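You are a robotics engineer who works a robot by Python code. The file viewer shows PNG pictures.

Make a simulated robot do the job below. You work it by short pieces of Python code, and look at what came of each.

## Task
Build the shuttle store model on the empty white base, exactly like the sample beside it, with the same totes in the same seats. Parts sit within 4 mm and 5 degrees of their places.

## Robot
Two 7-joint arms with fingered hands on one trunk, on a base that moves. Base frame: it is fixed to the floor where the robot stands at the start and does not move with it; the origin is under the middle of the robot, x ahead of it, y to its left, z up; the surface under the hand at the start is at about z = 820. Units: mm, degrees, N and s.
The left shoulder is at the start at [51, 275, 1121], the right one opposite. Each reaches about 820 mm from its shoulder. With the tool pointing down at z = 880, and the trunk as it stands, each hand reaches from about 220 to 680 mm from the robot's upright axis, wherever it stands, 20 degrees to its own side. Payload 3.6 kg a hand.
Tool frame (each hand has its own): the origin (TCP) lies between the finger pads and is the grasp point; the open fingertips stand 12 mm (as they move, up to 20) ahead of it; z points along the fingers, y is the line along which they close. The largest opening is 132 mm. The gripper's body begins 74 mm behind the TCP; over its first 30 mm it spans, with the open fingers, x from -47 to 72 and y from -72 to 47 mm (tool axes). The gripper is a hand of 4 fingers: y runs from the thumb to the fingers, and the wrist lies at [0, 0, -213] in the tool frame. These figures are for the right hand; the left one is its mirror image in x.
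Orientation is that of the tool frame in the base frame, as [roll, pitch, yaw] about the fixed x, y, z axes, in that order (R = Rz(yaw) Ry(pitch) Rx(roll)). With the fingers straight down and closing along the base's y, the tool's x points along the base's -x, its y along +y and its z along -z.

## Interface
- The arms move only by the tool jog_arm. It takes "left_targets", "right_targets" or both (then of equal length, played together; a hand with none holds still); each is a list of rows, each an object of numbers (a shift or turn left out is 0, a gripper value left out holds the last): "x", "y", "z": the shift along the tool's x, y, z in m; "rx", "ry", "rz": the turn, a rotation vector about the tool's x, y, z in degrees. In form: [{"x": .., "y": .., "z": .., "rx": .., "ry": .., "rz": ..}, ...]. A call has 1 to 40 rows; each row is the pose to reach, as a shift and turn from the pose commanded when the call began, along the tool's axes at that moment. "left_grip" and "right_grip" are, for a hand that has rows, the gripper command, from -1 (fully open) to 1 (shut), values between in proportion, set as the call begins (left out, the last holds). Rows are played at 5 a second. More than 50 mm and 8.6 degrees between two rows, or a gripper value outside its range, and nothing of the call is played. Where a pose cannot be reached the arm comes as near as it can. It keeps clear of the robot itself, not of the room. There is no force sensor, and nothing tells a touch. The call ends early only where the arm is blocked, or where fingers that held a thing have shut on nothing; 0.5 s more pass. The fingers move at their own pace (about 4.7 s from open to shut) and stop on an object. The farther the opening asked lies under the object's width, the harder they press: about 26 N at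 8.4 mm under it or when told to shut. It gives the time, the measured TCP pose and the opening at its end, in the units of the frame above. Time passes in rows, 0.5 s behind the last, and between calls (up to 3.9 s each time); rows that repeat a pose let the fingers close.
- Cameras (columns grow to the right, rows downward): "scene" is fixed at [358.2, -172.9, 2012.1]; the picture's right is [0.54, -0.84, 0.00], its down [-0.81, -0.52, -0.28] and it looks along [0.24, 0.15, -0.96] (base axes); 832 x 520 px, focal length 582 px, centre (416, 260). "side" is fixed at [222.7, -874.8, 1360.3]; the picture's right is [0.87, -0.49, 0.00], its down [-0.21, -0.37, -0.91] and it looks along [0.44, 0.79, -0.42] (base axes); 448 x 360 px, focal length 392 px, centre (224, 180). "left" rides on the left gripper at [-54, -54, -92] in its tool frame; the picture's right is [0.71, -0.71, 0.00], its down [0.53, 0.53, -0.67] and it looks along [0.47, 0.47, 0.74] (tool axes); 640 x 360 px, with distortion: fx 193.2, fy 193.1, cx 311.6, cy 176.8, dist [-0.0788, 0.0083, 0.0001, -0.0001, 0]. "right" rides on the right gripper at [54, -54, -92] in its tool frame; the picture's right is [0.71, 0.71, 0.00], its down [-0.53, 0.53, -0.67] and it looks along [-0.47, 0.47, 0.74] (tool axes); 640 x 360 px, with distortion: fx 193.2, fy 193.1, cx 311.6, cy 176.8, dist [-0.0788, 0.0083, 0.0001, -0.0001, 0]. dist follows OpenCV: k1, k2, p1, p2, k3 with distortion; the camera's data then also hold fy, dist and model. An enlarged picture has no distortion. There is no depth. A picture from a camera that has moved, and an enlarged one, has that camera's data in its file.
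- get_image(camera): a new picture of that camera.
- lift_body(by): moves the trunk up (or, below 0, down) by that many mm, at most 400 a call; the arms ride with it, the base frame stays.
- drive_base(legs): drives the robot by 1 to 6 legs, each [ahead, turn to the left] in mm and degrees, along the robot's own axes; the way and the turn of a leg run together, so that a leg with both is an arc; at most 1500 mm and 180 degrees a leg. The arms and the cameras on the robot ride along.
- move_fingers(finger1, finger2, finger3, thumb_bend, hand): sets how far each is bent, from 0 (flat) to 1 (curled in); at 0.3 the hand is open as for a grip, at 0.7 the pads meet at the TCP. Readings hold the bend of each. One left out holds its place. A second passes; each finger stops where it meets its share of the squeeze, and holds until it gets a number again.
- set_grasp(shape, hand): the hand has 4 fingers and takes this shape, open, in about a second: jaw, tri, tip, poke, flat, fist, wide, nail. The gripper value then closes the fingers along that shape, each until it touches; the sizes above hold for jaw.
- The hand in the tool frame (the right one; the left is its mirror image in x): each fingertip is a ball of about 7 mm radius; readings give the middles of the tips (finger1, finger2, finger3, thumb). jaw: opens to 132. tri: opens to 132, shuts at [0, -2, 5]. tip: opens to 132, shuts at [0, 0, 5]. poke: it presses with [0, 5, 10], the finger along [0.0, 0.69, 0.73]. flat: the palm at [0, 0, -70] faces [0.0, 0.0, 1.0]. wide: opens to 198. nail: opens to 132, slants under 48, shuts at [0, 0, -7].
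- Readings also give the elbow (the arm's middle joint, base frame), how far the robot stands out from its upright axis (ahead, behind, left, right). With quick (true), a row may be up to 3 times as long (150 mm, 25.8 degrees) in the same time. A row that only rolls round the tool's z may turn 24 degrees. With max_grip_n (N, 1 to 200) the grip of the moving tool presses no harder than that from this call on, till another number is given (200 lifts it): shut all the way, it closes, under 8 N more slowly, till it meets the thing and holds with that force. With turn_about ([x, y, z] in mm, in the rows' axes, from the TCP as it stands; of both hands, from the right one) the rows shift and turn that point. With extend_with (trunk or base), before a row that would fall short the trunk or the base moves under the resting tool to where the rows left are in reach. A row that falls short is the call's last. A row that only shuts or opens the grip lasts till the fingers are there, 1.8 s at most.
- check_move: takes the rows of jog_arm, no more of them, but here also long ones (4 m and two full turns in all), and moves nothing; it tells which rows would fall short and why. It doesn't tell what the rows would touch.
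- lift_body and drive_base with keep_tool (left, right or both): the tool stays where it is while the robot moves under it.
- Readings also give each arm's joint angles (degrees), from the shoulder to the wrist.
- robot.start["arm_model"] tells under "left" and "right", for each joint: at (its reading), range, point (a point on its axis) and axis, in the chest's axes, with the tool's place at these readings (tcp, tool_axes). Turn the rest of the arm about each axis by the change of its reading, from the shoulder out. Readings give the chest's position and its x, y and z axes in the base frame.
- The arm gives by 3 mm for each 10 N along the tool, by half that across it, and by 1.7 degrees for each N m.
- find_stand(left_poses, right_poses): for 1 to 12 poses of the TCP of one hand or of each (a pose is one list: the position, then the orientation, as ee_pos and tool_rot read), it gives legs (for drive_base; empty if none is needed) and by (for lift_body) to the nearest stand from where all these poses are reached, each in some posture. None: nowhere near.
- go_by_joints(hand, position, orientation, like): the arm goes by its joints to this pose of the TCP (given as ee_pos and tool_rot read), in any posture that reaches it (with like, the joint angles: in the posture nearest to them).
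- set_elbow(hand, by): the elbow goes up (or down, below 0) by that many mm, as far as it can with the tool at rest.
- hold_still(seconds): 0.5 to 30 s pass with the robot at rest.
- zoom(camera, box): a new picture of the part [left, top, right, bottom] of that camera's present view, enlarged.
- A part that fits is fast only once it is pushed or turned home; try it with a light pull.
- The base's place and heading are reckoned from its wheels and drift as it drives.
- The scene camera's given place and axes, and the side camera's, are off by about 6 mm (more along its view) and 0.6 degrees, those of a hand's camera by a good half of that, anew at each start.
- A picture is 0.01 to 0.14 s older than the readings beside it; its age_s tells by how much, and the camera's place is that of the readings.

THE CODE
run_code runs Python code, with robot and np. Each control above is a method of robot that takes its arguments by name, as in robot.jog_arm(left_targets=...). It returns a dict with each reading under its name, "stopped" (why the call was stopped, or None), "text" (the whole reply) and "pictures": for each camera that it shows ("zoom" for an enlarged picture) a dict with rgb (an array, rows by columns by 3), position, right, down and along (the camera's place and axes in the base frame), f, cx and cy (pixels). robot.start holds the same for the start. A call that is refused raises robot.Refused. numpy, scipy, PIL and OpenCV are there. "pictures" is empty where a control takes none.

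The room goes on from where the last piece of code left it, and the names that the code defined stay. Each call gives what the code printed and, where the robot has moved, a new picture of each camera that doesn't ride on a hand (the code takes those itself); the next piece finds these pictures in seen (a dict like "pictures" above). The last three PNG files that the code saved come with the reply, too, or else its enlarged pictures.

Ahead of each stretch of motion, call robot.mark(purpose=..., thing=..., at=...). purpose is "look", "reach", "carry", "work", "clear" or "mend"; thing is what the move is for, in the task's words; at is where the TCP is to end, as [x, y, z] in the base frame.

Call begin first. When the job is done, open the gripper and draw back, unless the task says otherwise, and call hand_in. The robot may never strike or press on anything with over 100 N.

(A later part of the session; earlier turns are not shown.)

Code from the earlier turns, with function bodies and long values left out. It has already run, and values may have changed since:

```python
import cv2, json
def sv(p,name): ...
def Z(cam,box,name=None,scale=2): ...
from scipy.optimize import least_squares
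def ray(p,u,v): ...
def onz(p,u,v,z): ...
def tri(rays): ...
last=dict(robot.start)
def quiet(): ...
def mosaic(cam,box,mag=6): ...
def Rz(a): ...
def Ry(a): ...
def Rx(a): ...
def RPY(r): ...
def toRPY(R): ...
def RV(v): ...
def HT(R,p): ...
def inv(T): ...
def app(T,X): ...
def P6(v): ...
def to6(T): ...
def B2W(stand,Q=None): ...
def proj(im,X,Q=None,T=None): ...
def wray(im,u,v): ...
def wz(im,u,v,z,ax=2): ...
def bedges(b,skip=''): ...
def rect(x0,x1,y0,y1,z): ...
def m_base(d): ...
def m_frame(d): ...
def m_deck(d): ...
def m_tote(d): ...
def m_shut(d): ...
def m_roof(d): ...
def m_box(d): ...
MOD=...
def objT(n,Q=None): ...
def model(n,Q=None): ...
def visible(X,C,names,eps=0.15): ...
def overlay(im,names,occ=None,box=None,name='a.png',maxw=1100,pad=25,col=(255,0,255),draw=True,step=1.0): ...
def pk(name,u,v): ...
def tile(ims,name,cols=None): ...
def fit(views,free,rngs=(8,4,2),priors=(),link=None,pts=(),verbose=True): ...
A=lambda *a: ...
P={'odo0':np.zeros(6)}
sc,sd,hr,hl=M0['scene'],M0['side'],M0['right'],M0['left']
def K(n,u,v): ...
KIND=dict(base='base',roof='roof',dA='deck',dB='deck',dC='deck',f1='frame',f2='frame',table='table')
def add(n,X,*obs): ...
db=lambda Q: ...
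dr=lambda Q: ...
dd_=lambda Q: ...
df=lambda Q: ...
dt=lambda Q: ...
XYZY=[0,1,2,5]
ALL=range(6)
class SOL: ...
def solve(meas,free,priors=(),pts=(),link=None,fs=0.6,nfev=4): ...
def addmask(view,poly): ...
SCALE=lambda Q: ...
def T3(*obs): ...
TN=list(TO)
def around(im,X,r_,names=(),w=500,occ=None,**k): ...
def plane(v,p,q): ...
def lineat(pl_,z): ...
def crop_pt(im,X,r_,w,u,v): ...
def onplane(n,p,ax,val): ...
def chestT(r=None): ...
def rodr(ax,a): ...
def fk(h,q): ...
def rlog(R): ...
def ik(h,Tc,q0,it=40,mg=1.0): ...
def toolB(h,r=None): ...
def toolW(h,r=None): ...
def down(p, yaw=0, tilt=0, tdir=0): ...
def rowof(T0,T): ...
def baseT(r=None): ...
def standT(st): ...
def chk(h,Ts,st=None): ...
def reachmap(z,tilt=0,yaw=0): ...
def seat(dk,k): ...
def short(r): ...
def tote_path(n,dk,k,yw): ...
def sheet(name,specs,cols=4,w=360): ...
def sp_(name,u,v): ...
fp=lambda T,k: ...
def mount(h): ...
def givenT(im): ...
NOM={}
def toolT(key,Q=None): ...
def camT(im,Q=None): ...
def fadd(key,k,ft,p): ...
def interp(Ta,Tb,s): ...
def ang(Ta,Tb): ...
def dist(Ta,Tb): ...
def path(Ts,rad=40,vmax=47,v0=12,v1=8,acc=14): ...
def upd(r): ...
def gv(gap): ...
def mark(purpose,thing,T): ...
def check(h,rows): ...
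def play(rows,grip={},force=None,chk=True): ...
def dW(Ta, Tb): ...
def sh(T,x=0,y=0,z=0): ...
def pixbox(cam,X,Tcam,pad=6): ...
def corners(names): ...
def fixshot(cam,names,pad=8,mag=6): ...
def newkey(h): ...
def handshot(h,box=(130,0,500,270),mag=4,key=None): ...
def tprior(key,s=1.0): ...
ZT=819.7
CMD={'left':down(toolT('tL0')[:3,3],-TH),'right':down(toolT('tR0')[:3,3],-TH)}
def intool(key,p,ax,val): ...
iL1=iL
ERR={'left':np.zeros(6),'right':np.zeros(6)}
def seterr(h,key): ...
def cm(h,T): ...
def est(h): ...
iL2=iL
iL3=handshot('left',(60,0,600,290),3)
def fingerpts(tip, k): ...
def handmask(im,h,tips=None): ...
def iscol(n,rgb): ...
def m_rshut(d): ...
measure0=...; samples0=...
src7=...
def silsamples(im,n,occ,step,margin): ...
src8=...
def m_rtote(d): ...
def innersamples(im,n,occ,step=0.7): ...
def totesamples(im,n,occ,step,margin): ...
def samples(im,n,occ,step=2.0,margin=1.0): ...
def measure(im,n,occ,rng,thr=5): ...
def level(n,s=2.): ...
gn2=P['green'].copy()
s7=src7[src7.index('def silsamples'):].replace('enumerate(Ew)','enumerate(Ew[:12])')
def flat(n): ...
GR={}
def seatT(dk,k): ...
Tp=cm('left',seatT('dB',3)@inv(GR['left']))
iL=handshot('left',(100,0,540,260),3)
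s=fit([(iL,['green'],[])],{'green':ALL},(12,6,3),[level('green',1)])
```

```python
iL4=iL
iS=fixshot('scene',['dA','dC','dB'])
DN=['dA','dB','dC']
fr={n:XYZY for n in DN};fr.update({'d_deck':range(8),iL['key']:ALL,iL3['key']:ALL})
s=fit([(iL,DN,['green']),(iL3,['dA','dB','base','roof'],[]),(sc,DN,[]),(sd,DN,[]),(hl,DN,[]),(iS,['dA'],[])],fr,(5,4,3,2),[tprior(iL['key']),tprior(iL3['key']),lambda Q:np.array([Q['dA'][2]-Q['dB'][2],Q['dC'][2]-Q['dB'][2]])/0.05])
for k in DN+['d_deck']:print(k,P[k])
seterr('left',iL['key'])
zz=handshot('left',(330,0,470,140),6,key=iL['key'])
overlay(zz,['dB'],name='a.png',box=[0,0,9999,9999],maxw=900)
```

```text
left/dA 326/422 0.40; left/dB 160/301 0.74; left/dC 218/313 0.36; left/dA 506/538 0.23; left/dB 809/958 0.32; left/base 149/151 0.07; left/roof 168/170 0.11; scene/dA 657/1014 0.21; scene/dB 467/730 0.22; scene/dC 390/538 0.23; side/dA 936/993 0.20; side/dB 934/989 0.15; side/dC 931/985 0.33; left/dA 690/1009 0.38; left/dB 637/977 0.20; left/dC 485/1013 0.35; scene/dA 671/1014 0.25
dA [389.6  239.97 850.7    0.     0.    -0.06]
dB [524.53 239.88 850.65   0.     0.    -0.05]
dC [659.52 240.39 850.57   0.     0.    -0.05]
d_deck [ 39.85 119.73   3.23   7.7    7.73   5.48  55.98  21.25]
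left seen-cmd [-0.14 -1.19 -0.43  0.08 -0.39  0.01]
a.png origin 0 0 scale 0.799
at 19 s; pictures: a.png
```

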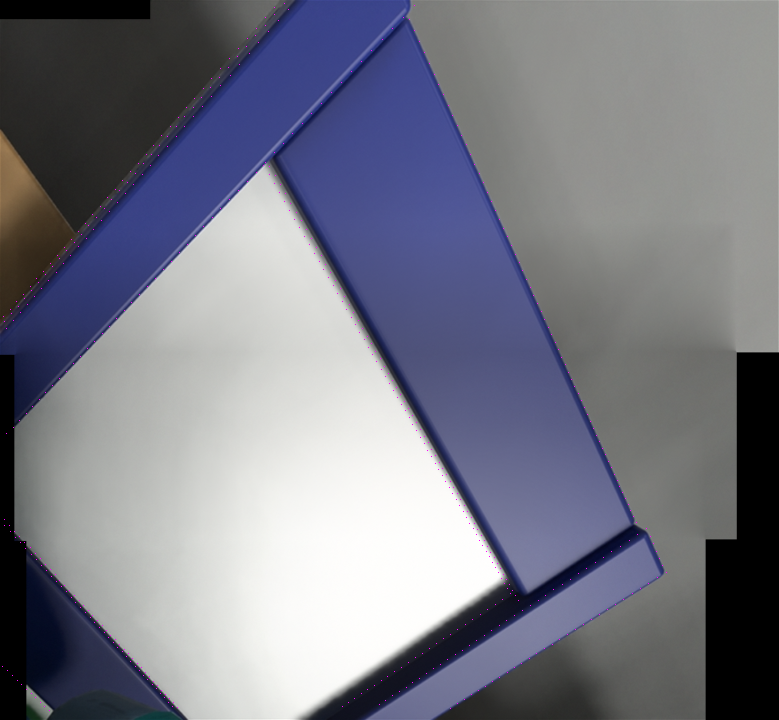

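```python
GR['left'][:2,3]=[-0.15,2.7]
Tp=cm('left',sh(seatT('dB',3),z=0.2)@inv(GR['left']))
mark('carry','green tote',Tp)
play({'left':[sh(Tp,z=6),sh(Tp,z=2),Tp]})
mark('clear','green tote',sh(Tp,z=110))
play({'left':[Tp]},{'left':gv(72)})
print(last['left_fingertips'])
play({'left':path([Tp,sh(Tp,z=110)],v0=10,v1=14)})
P['green']=to6(seatT('dB',3))
iL=handshot('left',(180,20,460,200),4)
s=fit([(iL,DN,['green'])],{iL['key']:ALL},(10,5,2),[tprior(iL['key'])]);seterr('left',iL['key'])
s=fit([(iL,['green'],[])],{'green':ALL},(8,4,3),[level('green',2)]);print('vs seat',dW(objT('green'),seatT('dB',3)))
overlay(iL,['green'],name='a.png',maxw=700,pad=90,draw=False)
```

```text
left: 3 rows, t=20.6 read-cmd [ 0.13 -1.37  0.59  0.29 -0.29  0.05] gap 42.2 elbow [ 366.  435. 1179.] q [ 90.  75. -95. 107. -82.  71. -28.]
   ["left joints allow a turn about the tool's z of: [140.0, -200.0]"]
left: 1 rows, t=22.0 read-cmd [ 0.04 -1.35  0.79  0.29 -0.29  0.05] gap 72.1 elbow [ 366.  435. 1179.] q [ 90.  75. -95. 107. -82.  71. -28.]
   ["left joints allow a turn about the tool's z of: [140.0, -200.0]"]
[[-44.9, -0.3, 4.7], [0.2, 42.0, 4.1], [43.0, 0.3, 5.5], [-0.2, -41.7, 4.4]]
left: 7 rows, t=23.8 read-cmd [ 1.89 -0.18 -1.31 -0.01  0.01 -0.15] gap 72.1 elbow [ 349.  443. 1215.] q [100.  79. -88. 104. -73.  84. -32.]
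   ["left joints allow a turn about the tool's z of: [140.0, -210.0]"]
left/dA 272/392 0.33; left/dB 372/656 0.53; left/dC 190/243 0.25
left seen-cmd [ 1.05 -0.47 -0.47 -0.04 -0.15 -0.08]
left/green 335/573 0.31
vs seat [-0.27 -0.12  1.57 -0.23 -0.61 -0.16]
a.png origin 357 150 scale 1.210
at 24 s; pictures: scene, side, a.png
```

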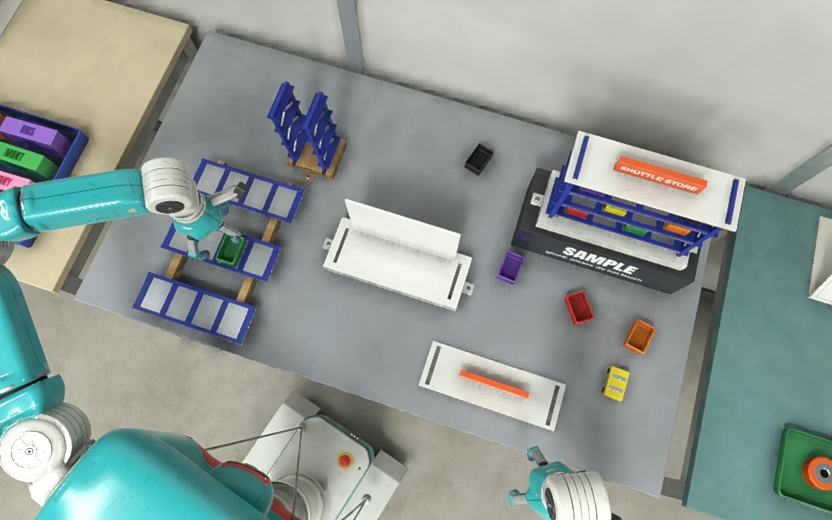

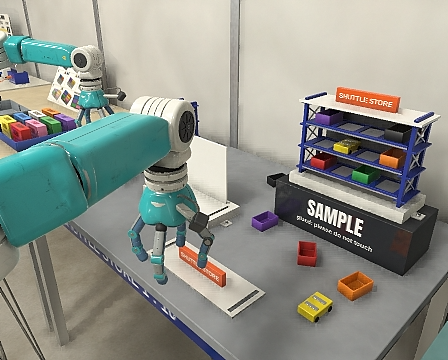

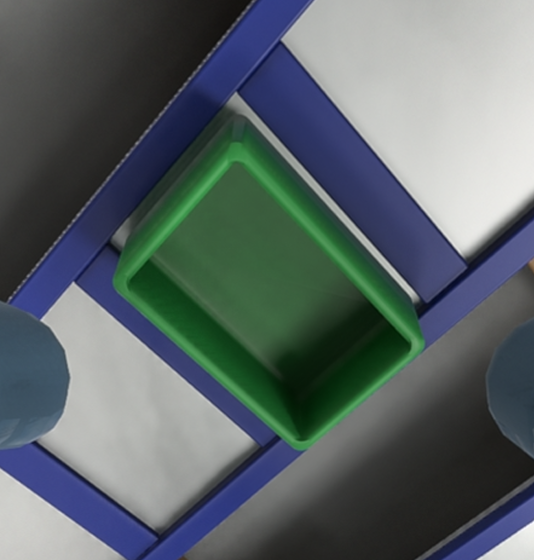

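```python
iS=fixshot('scene',['dB'])
s=fit([(iL,['green'],[]),(iS,['green'],[])],{'green':ALL},(4,3),[level('green',2)]);print('vs seat',dW(objT('green'),seatT('dB',3)))
P['green'][2]=seatT('dB',3)[2,3];P['green'][3:5]=0
mark('reach','black tote',A(686,-109,1118))
B0=baseT();CH0=chestT()
r=upd(robot.lift_body(by=125));print(r['chest position'],r['chest axes'],r['right_ee_pos'],r['left_ee_pos'])
assert r['right_ee_pos'][2]>1100 and abs(r['chest position'][0]-12)<25
r=upd(robot.drive_base(legs=[[0,40.6],[171,0]]));print(r['text'])
print(to6(B2W(0)@baseT()))
quiet()
```

```text
left/green 273/574 0.45; scene/green 466/567 0.28
vs seat [-0.99  0.41  0.47 -0.01  0.41  0.38]
[3.8, 0.5, 1221.4] [[0.9999, 0.0, -0.0115], [0.0, 1.0, 0.0], [0.0115, 0.0, 0.9999]] [399.5, -399.0, 1117.5] [454.0, 336.1, 1105.9]
clock: 29.9
left_ee_pos: [277.6, 642.3, 1107.2]
left_tool_rot: [-179.7, 0.0, -125.5]
left_finger_gap: 72.1
left_shape: jaw
left_bend: [0.48, 0.48, 0.48, 0.48]
left_fingertips: [[-43.1, 0.3, 4.9], [0.2, 42.0, 4.1], [43.0, 0.3, 5.5], [-0.2, -41.7, 4.4]]
left_joint angles: [77.5, 73.7, -60.6, 101.7, -80.9, 97.2, -29.6]
left_elbow: [-10.0, 645.9, 1282.9]
right_ee_pos: [707.6, 45.9, 1117.4]
right_tool_rot: [180.0, 0.1, -89.7]
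right_finger_gap: 78.7
right_shape: jaw
right_bend: [0.46, 0.46, 0.46, 0.47]
right_fingertips: [[46.0, 0.5, 5.0], [-0.3, 46.2, 4.7], [-46.1, 0.6, 5.0], [0.4, -46.4, 5.3]]
right_joint angles: [65.8, 87.4, -48.7, 110.8, -77.8, 98.4, 80.8]
right_elbow: [633.6, -231.5, 1284.9]
trunk travel left (down, up): [-498.0, 178.0]
robot x, y, heading: [142.8, 91.8, 40.1]
stands out: [546.0, 261.0, 588.0, 631.0]
chest position: [148.7, 96.6, 1219.4]
chest axes: [[0.7655, 0.6434, -0.011], [-0.6434, 0.7655, 0.0], [0.0084, 0.0071, 0.9999]]
[161.33  52.84   0.     0.     0.    25.5 ]
at 30 s; pictures: scene, side, q.png
```

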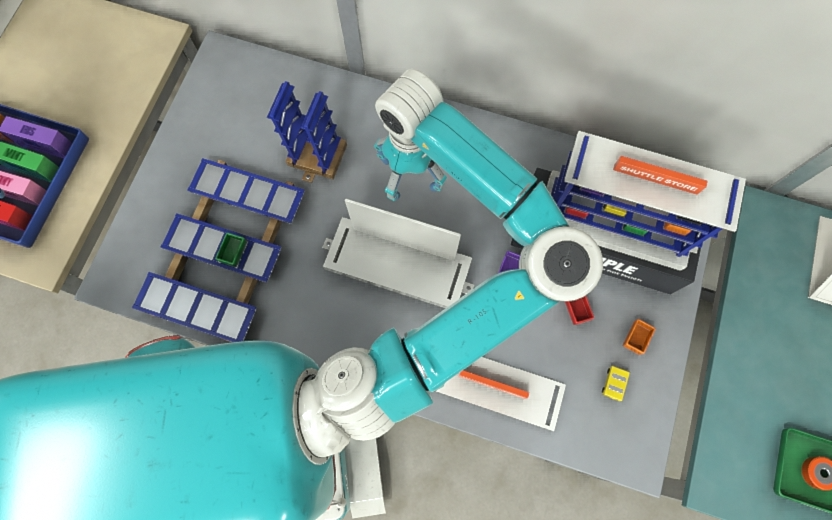

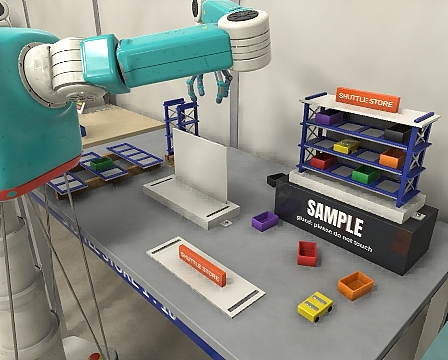

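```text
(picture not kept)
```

```python
STAND=1;P['odo1']=np.zeros(6)
iR=handshot('right',(0,0,640,300),3);iL=handshot('left',(0,0,640,300),3)
overlay(iR,['base','f1','f2','dA','dB','dC','roof'],name='a.png',box=[0,0,9999,9999],maxw=1400)
overlay(iL,['base','f1','f2','dA','dB','dC','roof'],name='b.png',box=[0,0,9999,9999],maxw=900)
```

```text
a.png origin 0 0 scale 0.644
b.png origin 0 0 scale 0.414
at 30 s; pictures: a.png, b.png
```

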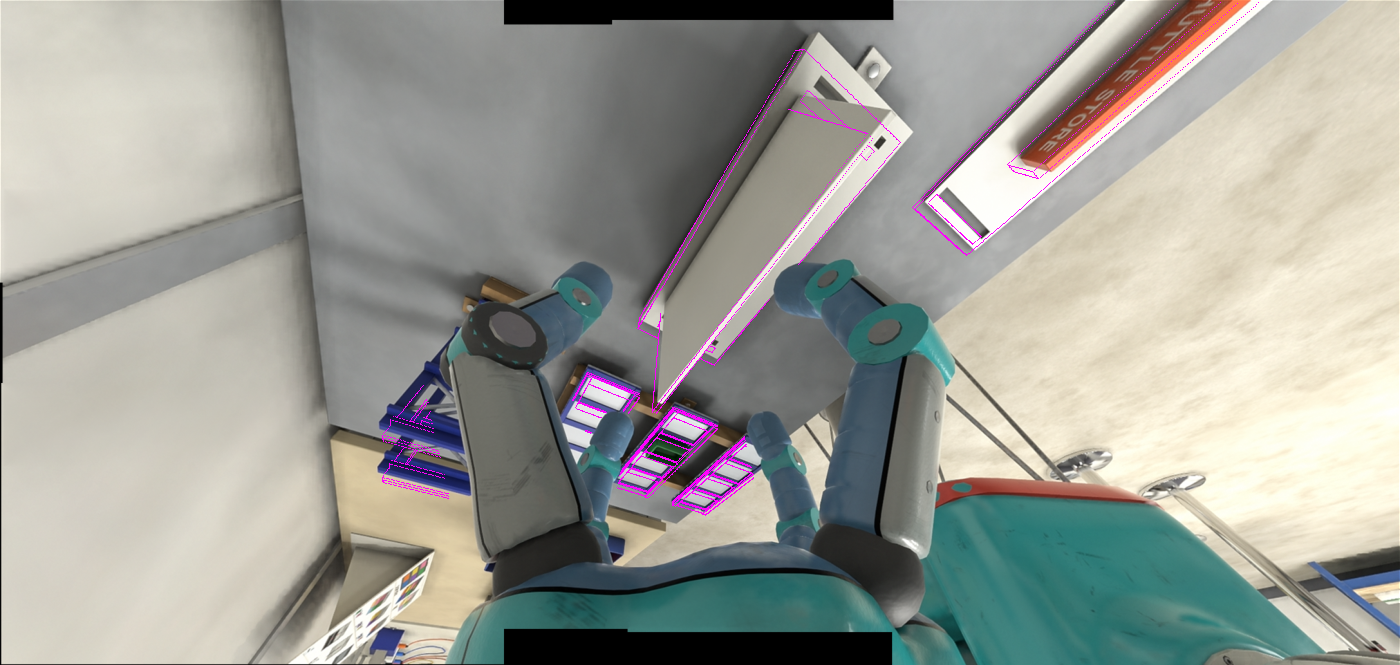

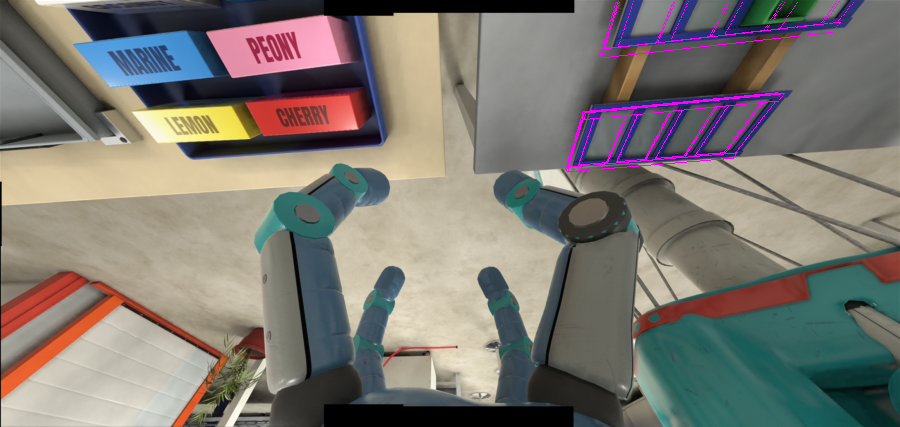

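```python
kR,kL=iR['key'],iL['key']
pp=[(pk('a.png',819,33),'base',(60,-145,0)),(pk('a.png',912,132),'base',(-55,-145,0)),(pk('a.png',890,110),'base',(43,-112,164)),(pk('a.png',659,405),'base',(43,112,164)),(pk('a.png',975,249),'roof',(-47,140,5)),(pk('a.png',925,202),'roof',(47,140,5)),
    (pk('b.png',575,168),'dA',(-40,120,8)),(pk('b.png',590,105),'dA',(40,120,8)),(pk('b.png',793,90),'dA',(40,-120,8)),(pk('b.png',742,155),'dA',(-40,-120,8)),(pk('b.png',613,48),'dB',(-40,120,8))]
pr_=[(k,np.zeros(6),[30,30,1.5,.2,.2,3]) for k in(kR,kL)]
solve([],{kR:ALL,kL:ALL},pr_,pp)
s=fit([(iR,['base','f1','f2','dA','dB','dC','roof'],['green']),(iL,['dA','dB'],['green'])],{kR:ALL,kL:ALL},(5,3,2),pr_)
print(dW(toolT(kR),NOM[kR]),dW(toolT(kL),NOM[kL]))
def fitodo(pairs):
    def rs(x):
        M=HT(Rz(x[2]),[x[0],x[1],0]);return np.concatenate([dW(Tw,M@Tn)[[0,1,5]]/[1,1,.15] for Tw,Tn in pairs])
    x=least_squares(rs,np.zeros(3));print('odo',x.x,x.fun);return A(x.x[0],x.x[1],0,0,0,x.x[2])
P['odo1']=fitodo([(toolT(k),NOM[k]) for k in(kR,kL)])
print('stand',to6(B2W(1)@baseT()))
for h_,k in(('right',kR),('left',kL)):
    T=toolT(k);print(to6(T));CMD[h_]=down(T[:3,3],to6(T)[5]+180);ERR[h_]=np.zeros(6)
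for n,dk,k in (('red','dB',1),('shuttle','dA',2),('orange','dA',4),('purple','dC',1),('black','dC',4)):
    print('  ',n,short(chk('right',[down([620,-350,1050],90)]*(n!='black')+tote_path(n,dk,k,90))))
```

```text
right/base 541/577 0.14; right/f1 167/179 0.29; right/f2 127/136 0.31; right/dA 587/730 0.23; right/dB 634/792 0.24; right/dC 323/402 0.47; right/roof 425/489 0.11; left/dA 845/1010 0.33; left/dB 237/436 0.33
[ 0.38 12.11  0.11  0.15 -0.02  0.94] [-10.56   7.55  -0.4    0.04   0.05   1.03]
odo [-1.53  0.47  0.95] [-0.23  0.02 -0.09  0.23 -0.02  0.48]
stand [158.89  55.99   0.     0.     0.    26.45]
[ 697.   -122.26 1117.35 -179.97    0.22 -103.43]
[ 420.49  560.08 1107.37 -179.82    0.03 -139.06]
   red ok
   shuttle ok
   orange ok
   purple row 7, 8 (row 7: the arm would meet the robot's body; short by 3.0 mm and 0.0 degrees; the last pose is in reach with th
   black ok
at 30 s; pictures: scene, side
```

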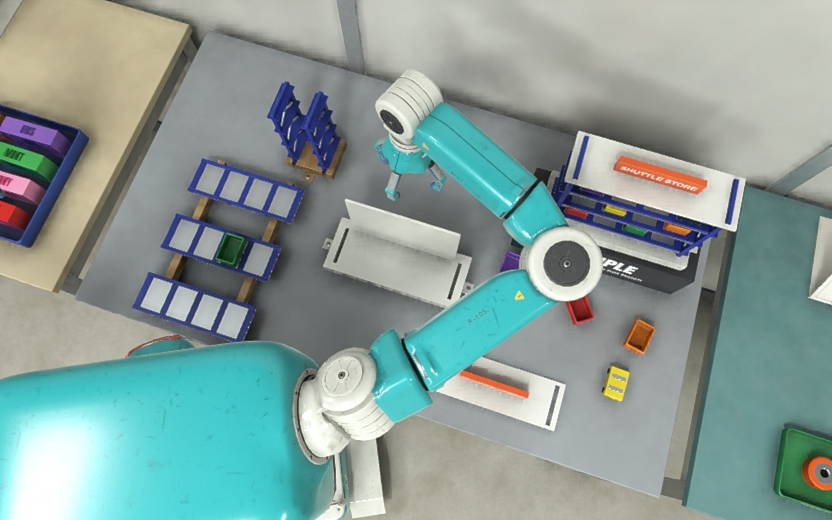

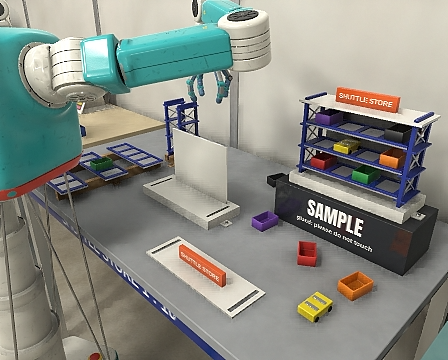

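```python
GH=17.2
def graspT(n,yw=90,tilt=0,gh=GH): return down(P[n][:3]+[0,0,gh],P[n][5]+yw,tilt,P[n][5])
Tg=graspT('black');G=inv(Tg)@objT('black');Tp=seatT('dC',4)@inv(G)
reach=[CMD['right'],HT(Tg[:3,:3],[835,-190,1085]),sh(Tg,z=110),sh(Tg,z=30)]
carry=[Tg,sh(Tg,z=90),HT(Tg[:3,:3],[800,-130,1070]),HT(Tp[:3,:3],[660,70,1070]),sh(Tp,z=90),sh(Tp,z=10)]
print(short(chk('right',reach[1:]+carry+[Tp])))
for tl in(10,15,20):
    Tg2=graspT('purple',90,tl);Tp2=seatT('dC',1)@inv(inv(Tg2)@objT('purple'))
    print(tl,short(chk('right',[sh(Tg2,x=-60,z=200),Tg2,sh(Tg2,x=-60,z=80),HT(Tp2[:3,:3],[560,-260,920]),HT(Tp2[:3,:3],[560,50,930]),sh(Tp2,z=60),Tp2])))
print(len(path(reach,80)),len(path(carry,80)))
```

```text
ok
10 row 5, 7 (row 5: joint 4 at its end; short by 264.0 mm and 0.0 degrees; the last pose is in reach with the trunk moved b
15 row 5, 6, 7 (row 5: joint 1, 4 at its end; short by 266.0 mm and 0.0 degrees; another posture of the arm reaches the las
20 row 4, 5, 6 (row 4: joint 4 at its end; short by 33.0 mm and 1.0 degrees; another posture of the arm reaches the last po
15 22
at 30 s; pictures: scene, side
```

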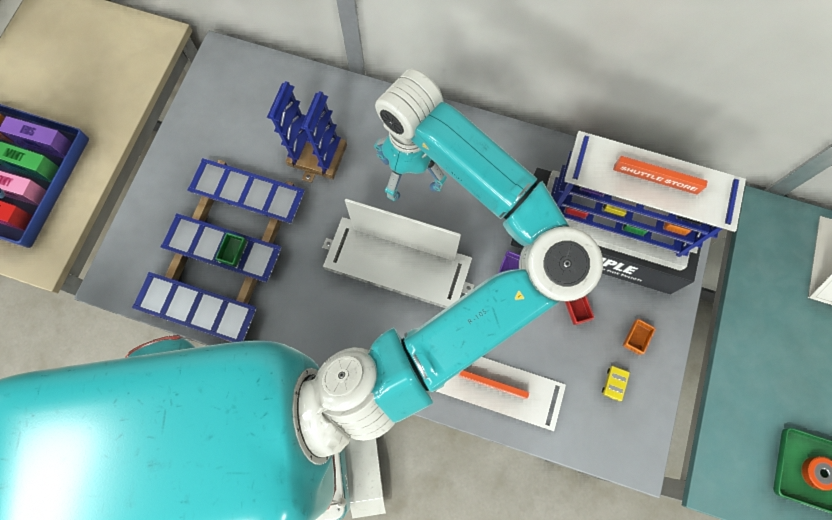

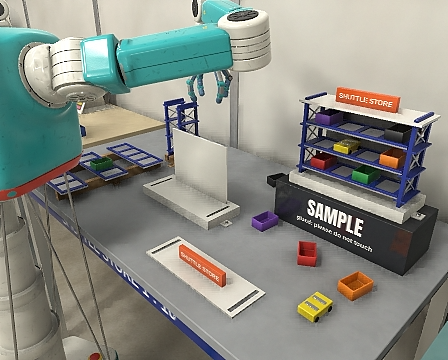

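```python
Tg=graspT('black',180);G=inv(Tg)@objT('black');Tp=seatT('dC',4)@inv(G)
reach=[CMD['right'],HT(interp(CMD['right'],Tg,0.55)[:3,:3],[840,-185,1085]),sh(Tg,z=90),sh(Tg,z=28)]
carry=[Tg,sh(Tg,z=90),HT(Tg[:3,:3],[800,-130,1070]),HT(Tp[:3,:3],[660,70,1070]),sh(Tp,z=90),sh(Tp,z=10)]
t_=short(chk('right',reach[1:]+carry+[Tp]));print(t_);assert t_=='ok'
mark('reach','black tote',Tg)
play({'right':path(reach,[120,40])},{'right':gv(72)})
print(last['chest position'])
iR=handshot('right',(0,0,640,290),3)
overlay(iR,['base','ped','sbase','sf1','sroof','f2','black'],name='a.png',box=[0,0,9999,9999],maxw=1300)
```

```text
ok
right: 20 rows, t=34.2 read-cmd [ 0.71 -0.41  0.8   0.25  0.14  0.03] gap 71.3 elbow [ 616. -247. 1153.] q [ 57.  53. -58.  30. -95.  76. -61.]
   ["right joints allow a turn about the tool's z of: [230.0, -110.0]"]
[149.2, 96.9, 1219.4]
a.png origin 0 0 scale 0.599
at 34 s; pictures: scene, side, a.png
```

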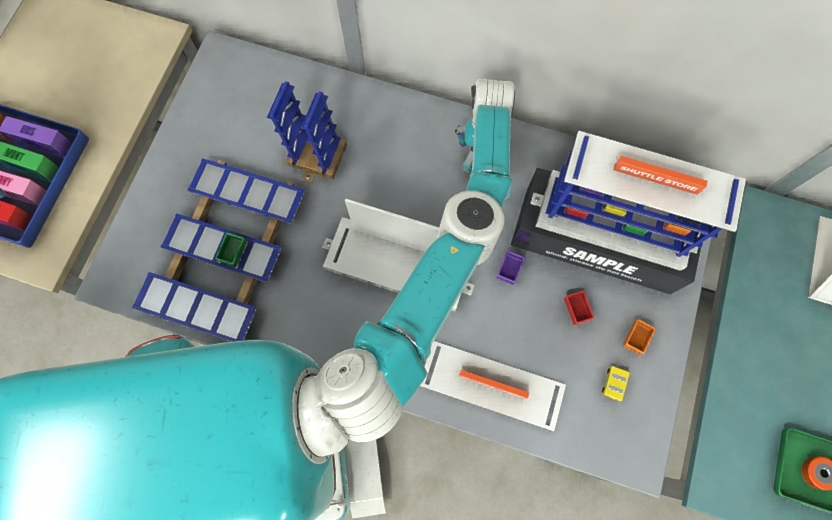

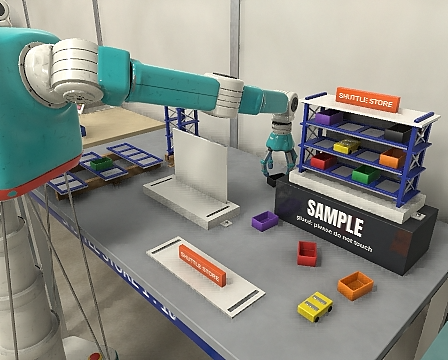

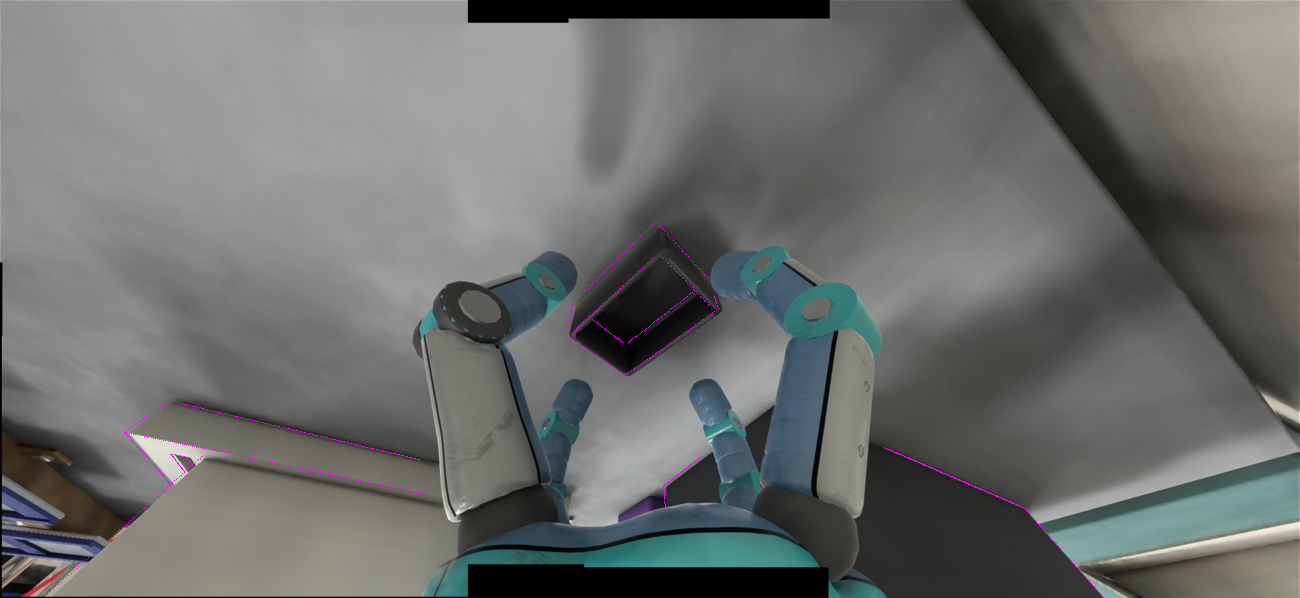

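```python
s8=src8[src8.index('def measure'):].replace("good[idx>=12]=True","good[idx>=12]=True\n    if n=='black': good[:]=True").replace("scr=G*pkk*good*(np.abs(s)<=rng)","scr=G*pkk*good*(np.abs(s)<=rng)*np.exp(-0.3*(s/rng)**2)");exec(s8);open('kit.py','a').write(s8)
s=fit([(iR,['base','ped','black'],[])],{iR['key']:ALL},(8,4,2),[tprior(iR['key'])]);seterr('right',iR['key'])
def pick(h,n,Tg,static,force=3,thing=None):
    Tc=cm(h,Tg);mark('reach',thing or n+' tote',Tc)
    if dist(CMD[h],Tc)>2: play({h:path([CMD[h],Tc])})
    play({h:[CMD[h]]},{h:1},force=force)
    return ingrip(h,n,static)
def ingrip(h,n,static):
    tp=np.array(last[h+'_fingertips']);print(tp.tolist(),last[h+'_bend'])
    im=handshot(h,(0,0,640,280),3)
    s=fit([(im,static,[n])],{im['key']:ALL},(8,4,2),[tprior(im['key'],0.7)]);seterr(h,im['key'])
    s=fit([(im,[n],[])],{n:[0,1,5]},(20,10,5,3))
    GR[h]=inv(toolT(im['key']))@objT(n);print('in tool',to6(GR[h]),'tips say',(tp[0,0]+tp[2,0])/2,(tp[1,1]+tp[3,1])/2)
    overlay(im,[n],name='a.png',maxw=600,pad=80);return im
iR=pick('right','black',Tg,['base','ped'])
```

```text
right/base 160/171 0.17; right/ped 107/109 0.25; right/black 398/538 0.31
right seen-cmd [0.48 1.36 0.57 0.42 0.13 0.1 ]
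right: 4 rows, t=35.4 read-cmd [0.46 0.92 1.27 0.16 0.31 0.13] gap 71.3 elbow [ 618. -218. 1140.] q [ 58.  48. -58.  20. -95.  73. -67.]
   ["right joints allow a turn about the tool's z of: [240.0, -100.0]"]
right: 1 rows, t=37.5 read-cmd [-1.02 -0.06  1.57  0.16  0.31  0.13] gap 42.9 elbow [ 618. -218. 1140.] q [ 58.  48. -58.  20. -95.  73. -67.]
   ["right joints allow a turn about the tool's z of: [240.0, -100.0]"]
[[35.3, -0.4, 5.0], [-0.7, 25.9, 5.3], [-34.8, 0.0, 4.7], [-0.4, -24.2, 4.9]] [0.53, 0.59, 0.53, 0.59]
right/base 150/169 0.15; right/ped 65/77 0.51
right seen-cmd [0.68 0.73 0.43 0.3  0.19 0.15]
right/black 278/396 0.41
in tool [  -0.06    1.45   17.06 -179.87    0.02    0.11] tips say 0.25 0.8499999999999996
a.png origin 852 343 scale 1.093
at 37 s; pictures: scene, side, a.png
```

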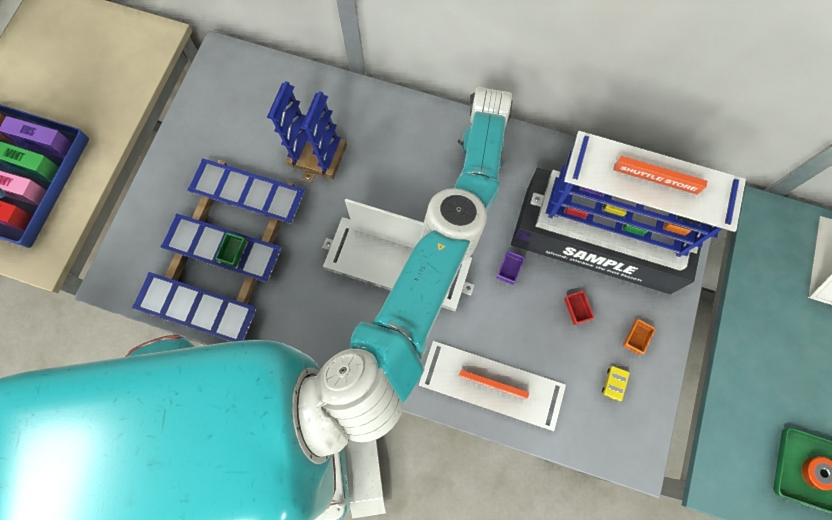

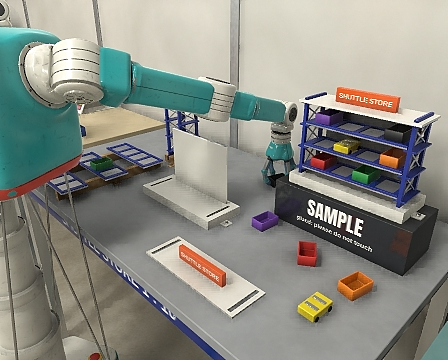

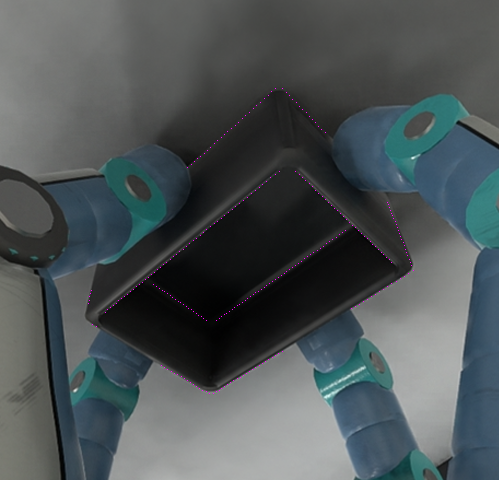

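```python
def recheck(h,n,box=(200,100,440,260)):
    im=handshot(h,box,3);P[n]=to6(toolT(im['key'])@GR[h]);p0=P[n].copy()
    fit([(im,[n],[])],{n:ALL},(14,7,3),[(n,p0,[3,3,3,1,1,2])]);G=inv(toolT(im['key']))@objT(n)
    dd=to6(inv(GR[h])@G);print('change in hand',dd,last[h+'_fingertips']);return dd
def hover(h,n,dk,k,occ=()):
    im=handshot(h,(60,0,580,270),3);P[n]=to6(toolT(im['key'])@GR[h]);occ=[t for t in TN if P[t][2]>845]
    fit([(im,DN,occ)],{im['key']:ALL},(12,6,3,2),[tprior(im['key'])]);seterr(h,im['key'])
    P[n]=to6(toolT(im['key'])@GR[h]);p0=P[n].copy();print('by grip vs seat',dW(objT(n),seatT(dk,k)),last[h+'_fingertips'])
    fit([(im,[n],[])],{n:ALL},(12,6,3),[(n,p0,[2,2,0.15,.5,.5,2])]);print('seen vs seat',dW(objT(n),seatT(dk,k)))
    overlay(im,DN+[n],occ=DN+occ,name='a.png',box=[0,0,9999,9999],maxw=1000);return im
Tp=seatT('dC',4)@inv(GR['right']);T0=CMD['right']
mark('carry','black tote',Tp)
play({'right':[sh(T0,z=4),sh(T0,z=10),sh(T0,z=16)]})
dd=recheck('right','black');assert np.abs(dd[:3]).max()<1.6 and np.abs(dd[3:]).max()<3
carry=[CMD['right'],sh(T0,z=90),HT(interp(T0,Tp,.4)[:3,:3],[800,-130,1070]),HT(Tp[:3,:3],[660,60,1070]),sh(Tp,z=100),sh(Tp,z=10)]
play({'right':path(carry,80,v0=8)})
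iR=hover('right','black','dC',4)
```

```text
right: 3 rows, t=38.8 read-cmd [-1.1   1.3   0.77  0.06  0.34  0.13] gap 42.9 elbow [ 618. -239. 1147.] q [ 57.  52. -59.  29. -95.  75. -62.]
   ["right joints allow a turn about the tool's z of: [230.0, -110.0]"]
right/black 216/395 0.34
change in hand [ 0.26  0.42  0.29  0.54 -0.27  0.12] [[35.3, -0.4, 5.0], [-0.7, 25.9, 5.3], [-34.8, 0.0, 4.7], [-0.4, -24.2, 4.9]]
right: 24 rows, t=44.0 read-cmd [-0.73  1.49 -0.25  0.13 -0.12  0.09] gap 42.9 elbow [ 618. -124. 1134.] q [  66.   32.  -70.   82. -107.   84.   -3.]
   ["right joints allow a turn about the tool's z of: [200.0, -170.0]"]
right/dA 454/659 0.22; right/dB 225/339 0.33; right/dC 243/407 0.60
right seen-cmd [ 0.09  1.94 -0.22  0.1   0.07  0.05]
by grip vs seat [0.07 1.97 9.78 0.1  0.07 0.05] [[35.3, -0.4, 5.0], [-0.7, 25.9, 5.3], [-34.8, 0.0, 4.7], [-0.4, -24.2, 4.9]]
right/black 298/397 0.26
seen vs seat [ 0.23  2.23  9.83  0.27  0.39 -0.22]
a.png origin 0 0 scale 0.540
at 44 s; pictures: scene, side, a.png
```

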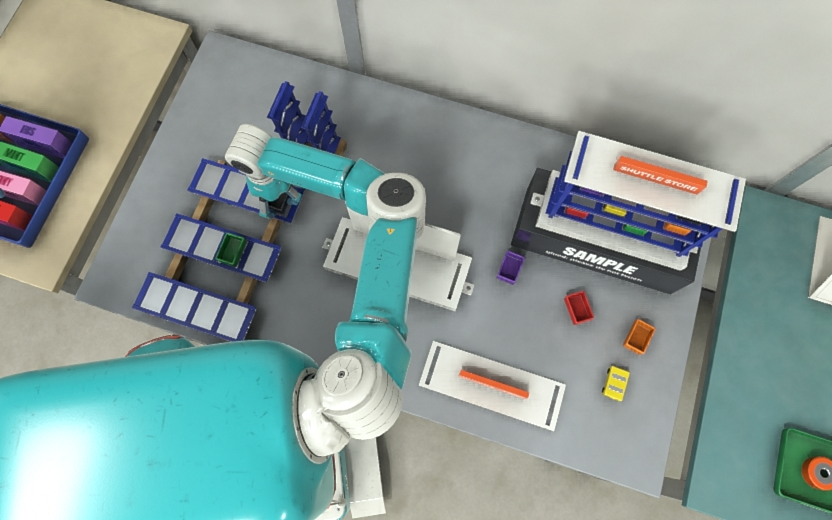

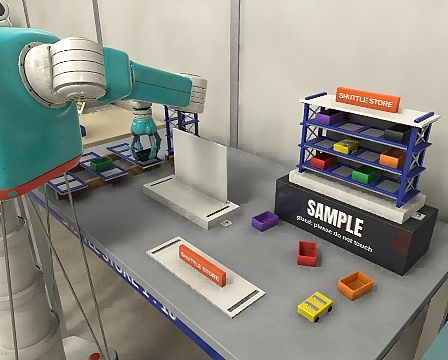

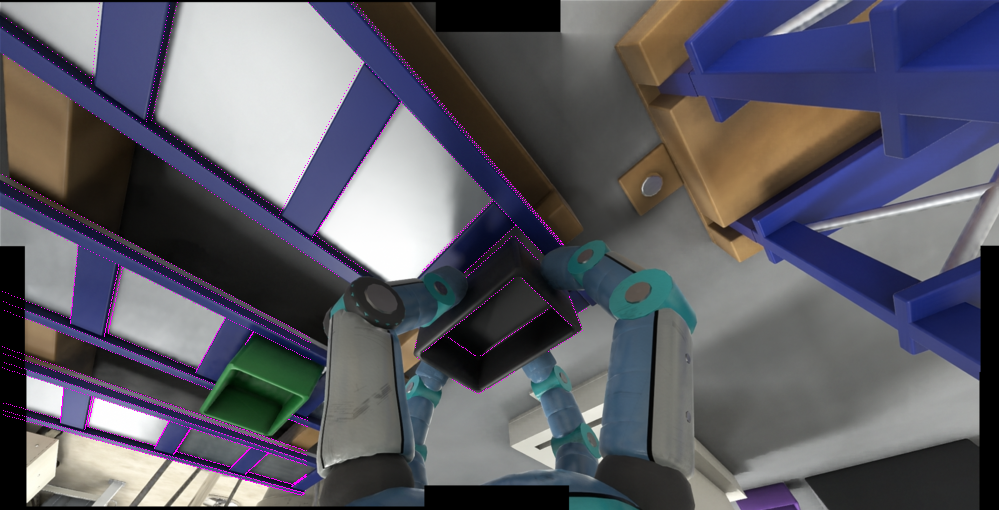

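```python
def place(h,n,dk,k,im,gap=72,thing=None,dz=0.2):
    G2=inv(toolT(im['key']))@objT(n);G=interp(GR[h],G2,0.5);G[2,3]=GR[h][2,3]
    Tp=cm(h,sh(seatT(dk,k),z=dz)@inv(G));thing=thing or n+' tote'
    mark('carry',thing,Tp);play({h:[sh(Tp,z=6.5),sh(Tp,z=2.5),Tp]})
    mark('clear',thing,Tp)
    if gap: play({h:[Tp]},{h:gv(gap)})
    P[n]=to6(seatT(dk,k))
def seated(n,dk,k,extra=()):
    a=fixshot('scene',[dk]);b_=fixshot('side',[dk]);occ=[t for t in TN if P[t][2]>845]
    p0=P[dk].copy();fit([(a,[dk],occ),(b_,[dk],occ+['base'])],{dk:[0,1,5]},(4,2),verbose=False);print('deck moved',P[dk]-p0)
    p0=P[n].copy();fit([(a,[n],[dk]),(b_,[n],[dk,'base']+occ)],{n:ALL},(5,3,2),[(n,p0,[3,3,3,3,3,3])]);print(n,'vs seat',dW(objT(n),seatT(dk,k)))
    return [overlay(x,[n],name=None,maxw=350,pad=35,draw=False) for x in(a,b_)]
def athover(h,n,static):
    im=handshot(h,(0,0,640,280),3)
    fit([(im,static+[n],[])],{im['key']:ALL},(10,5,2),[tprior(im['key'])]);seterr(h,im['key']);return im
place('right','black','dC',4,iR)
T0=CMD['right'];Tg=graspT('red',180);R0=T0[:3,:3]
mark('reach','red tote',Tg)
play({'right':path([T0,sh(T0,z=55),HT(R0,[545,70,915]),HT(R0,[545,-300,905]),sh(Tg,z=65),sh(Tg,z=28)],[25,50,90,30])})
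print(last['chest position'])
o=seated('black','dC',4)
iR=athover('right','red',['roof','orange','shuttle'])
tile(o+[overlay(iR,['red'],name=None,maxw=450,pad=150)],'a.png')
```

```text
right: 3 rows, t=45.0 read-cmd [ 2.01  1.58  2.03  0.31  0.11 -0.  ] gap 42.9 elbow [ 617. -127. 1132.] q [  65.   32.  -70.   81. -108.   83.   -3.]
   ["right joints allow a turn about the tool's z of: [200.0, -170.0]"]
right: 1 rows, t=46.2 read-cmd [ 1.91  1.61  2.13  0.31  0.11 -0.  ] gap 72.4 elbow [ 617. -127. 1132.] q [  65.   32.  -70.   81. -108.   83.   -3.]
   ["right joints allow a turn about the tool's z of: [200.0, -170.0]"]
right: 24 rows, t=51.4 read-cmd [-1.54  1.91  0.5   0.28 -0.05  0.04] gap 71.9 elbow [ 462. -451. 1302.] q [  26.  109.  -87.   86.  -49.   36. -136.]
   ["right joints allow a turn about the tool's z of: [300.0, -30.0]"]
[147.7, 95.7, 1221.1]
deck moved [-0.03 -0.67  0.    0.    0.   -0.01]
scene/black 228/564 0.96; side/black 349/460 0.53
black vs seat [-0.11 -0.32  0.82 -0.39  0.15 -2.25]
right/roof 263/275 0.14; right/orange 368/412 0.40; right/red 472/542 0.19
right seen-cmd [-0.55  1.98 -0.39  0.36  0.02  0.06]
at 51 s; pictures: scene, side, a.png
```

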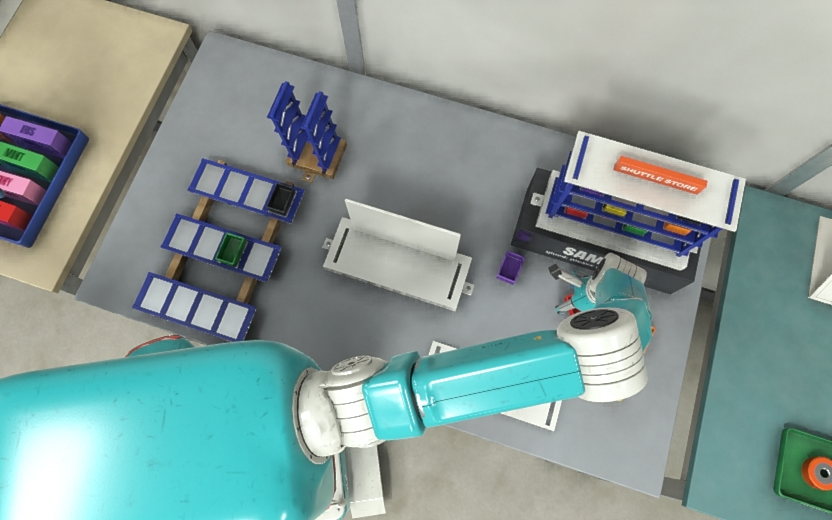

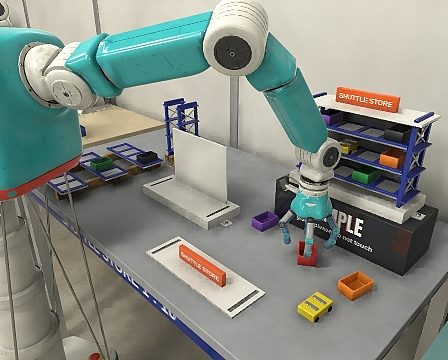

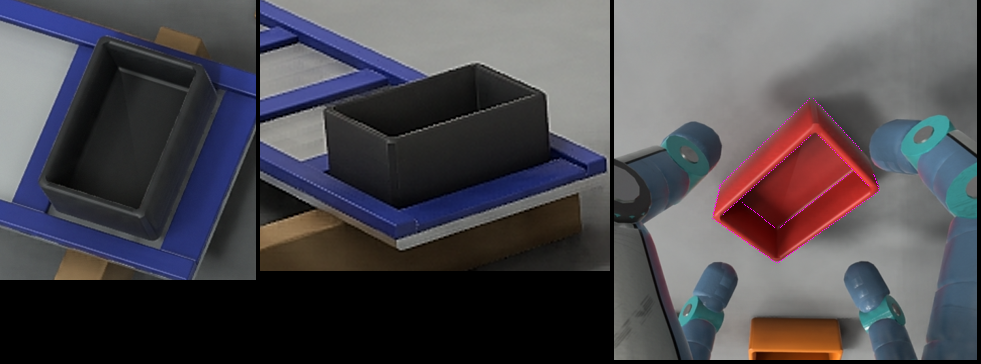

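```python
P['black'][2]=seatT('dC',4)[2,3];P['black'][3:5]=0
iR=pick('right','red',Tg,['roof','orange'])
def gripok(h,a=35.05,b=25.1):
    tp=np.array(last[h+'_fingertips']);return abs((abs(tp[0,0])+abs(tp[2,0]))/2-a)<0.7 and abs((tp[1,1]-tp[3,1])/2-b)<0.7 and np.abs(GR[h][:2,3]).max()<4
assert gripok('right')
ERR['right']=A(0.1,1.9,-0.2,0.1,0.07,0.05)
Tp=cm('right',seatT('dB',1)@inv(GR['right']));T0=CMD['right'];R1=Tp[:3,:3]
mark('carry','red tote',Tp)
play({'right':path([T0,sh(T0,z=60),HT(R1,[545,-300,900]),HT(R1,[545,60,915]),sh(Tp,z=55),sh(Tp,z=10)],[35,90,50,30],v0=8)})
iR=hover('right','red','dB',1)
```

```text
right: 4 rows, t=52.5 read-cmd [-1.86  1.46  0.41  0.06 -0.07 -0.  ] gap 71.9 elbow [ 465. -451. 1281.] q [  24.  105.  -88.   83.  -49.   34. -136.]
   ["right joints allow a turn about the tool's z of: [310.0, -30.0]"]
right: 1 rows, t=54.3 read-cmd [-1.83  1.56  0.71  0.06 -0.07 -0.  ] gap 42.1 elbow [ 465. -451. 1281.] q [  24.  105.  -88.   83.  -49.   34. -136.]
   ["right joints allow a turn about the tool's z of: [310.0, -30.0]"]
[[35.1, -0.3, 4.5], [0.1, 26.3, 5.3], [-34.8, 0.8, 5.0], [-0.1, -23.4, 6.2]] [0.53, 0.58, 0.53, 0.6]
right/roof 214/224 0.10; right/orange 255/303 0.47
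right seen-cmd [-0.49  1.34 -0.05  0.27 -0.02  0.08]
right/red 243/389 0.32
in tool [  -0.27    1.25   17.54 -179.9     0.02   -0.13] tips say 0.15000000000000213 1.450000000000001
a.png origin 853 342 scale 1.093
right: 29 rows, t=60.6 read-cmd [0.35 2.75 0.99 0.2  0.15 0.19] gap 42.5 elbow [ 533.   37. 1133.] q [  76.   -0.  -72.   58. -109.   84.    7.]
   ["right joints allow a turn about the tool's z of: [170.0, -180.0]"]
right/dA 318/381 0.38; right/dB 127/223 0.34; right/dC 393/588 0.55
right seen-cmd [-0.25  1.98  0.48  0.42  0.28  0.14]
by grip vs seat [-0.42  0.17 10.67  0.32  0.21  0.09] [[35.1, -0.3, 4.5], [0.1, 26.3, 5.3], [-34.8, 0.8, 5.0], [0.3, -23.9, 4.9]]
right/red 249/400 0.33
seen vs seat [-0.32 -0.29 10.8  -0.27  0.52 -0.01]
a.png origin 0 0 scale 0.540
at 61 s; pictures: scene, side, a.png
```

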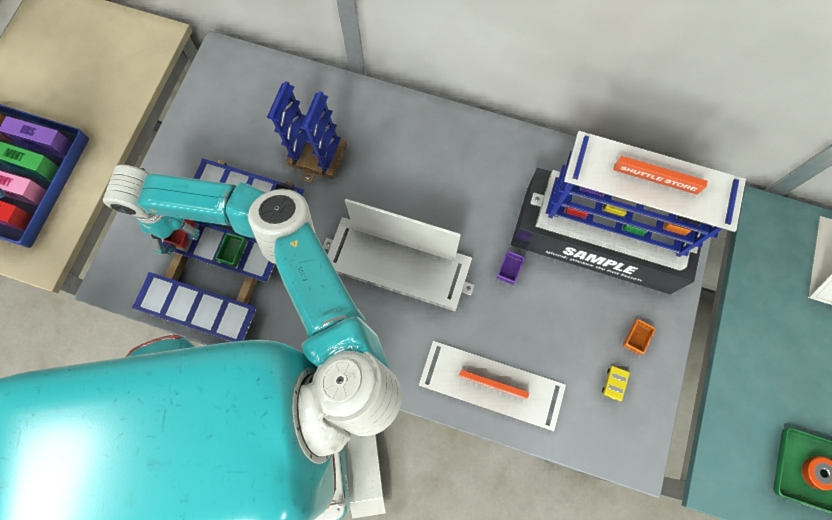

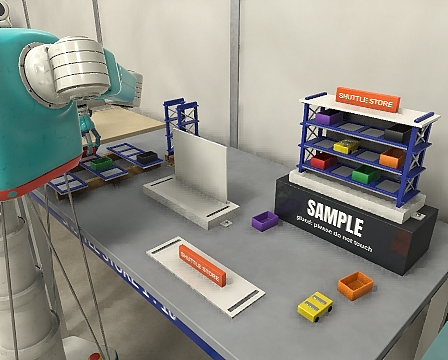

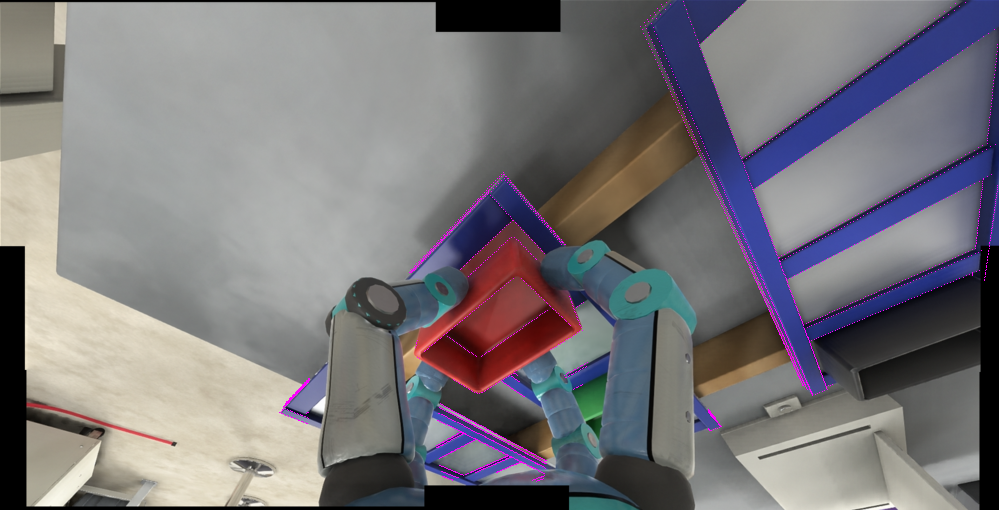

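```python
place('right','red','dB',1,iR,dz=0.6)
ERR['right']=A(-0.5,1.6,-0.2,0.3,0,0.07)
T0=CMD['right'];Tg=graspT('orange',180);R0=T0[:3,:3];Tc=cm('right',Tg)
mark('reach','orange tote',Tg)
play({'right':path([T0,sh(T0,z=52),HT(R0,[545,70,915]),HT(R0,[545,-300,905]),sh(Tc,z=65),sh(Tc,z=28)],[25,50,90,30])})
o=seated('red','dB',1)
iR=athover('right','orange',['shuttle'])
tile(o+[overlay(iR,['orange','shuttle'],name=None,maxw=550,pad=100)],'a.png')
```

```text
right: 3 rows, t=61.7 read-cmd [-1.18  1.24  1.36 -0.07 -0.08  0.23] gap 42.5 elbow [ 532.   40. 1131.] q [  75.   -1.  -73.   57. -110.   83.    7.]
   ["right joints allow a turn about the tool's z of: [170.0, -180.0]"]
right: 1 rows, t=63.1 read-cmd [-1.18  1.24  1.66 -0.07 -0.08  0.23] gap 71.3 elbow [ 532.   40. 1131.] q [  75.   -1.  -73.   57. -110.   83.    7.]
   ["right joints allow a turn about the tool's z of: [170.0, -180.0]"]
right: 29 rows, t=69.2 read-cmd [ 0.05  1.71 -1.    0.22  0.12  0.11] gap 71.4 elbow [ 475. -452. 1252.] q [  25.  100. -105.   52.  -11.   48. -129.]
   ["right joints allow a turn about the tool's z of: [310.0, -40.0]"]
deck moved [ 0.08 -0.06  0.    0.    0.   -0.  ]
scene/red 452/564 0.24; side/red 166/460 0.63
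red vs seat [-0.83  0.45  0.32  0.36  0.65  0.64]
right/shuttle 23/27 0.03; right/orange 487/543 0.16
right seen-cmd [ 0.39  2.31 -0.69  0.24  0.18  0.17]
at 69 s; pictures: scene, side, a.png
```

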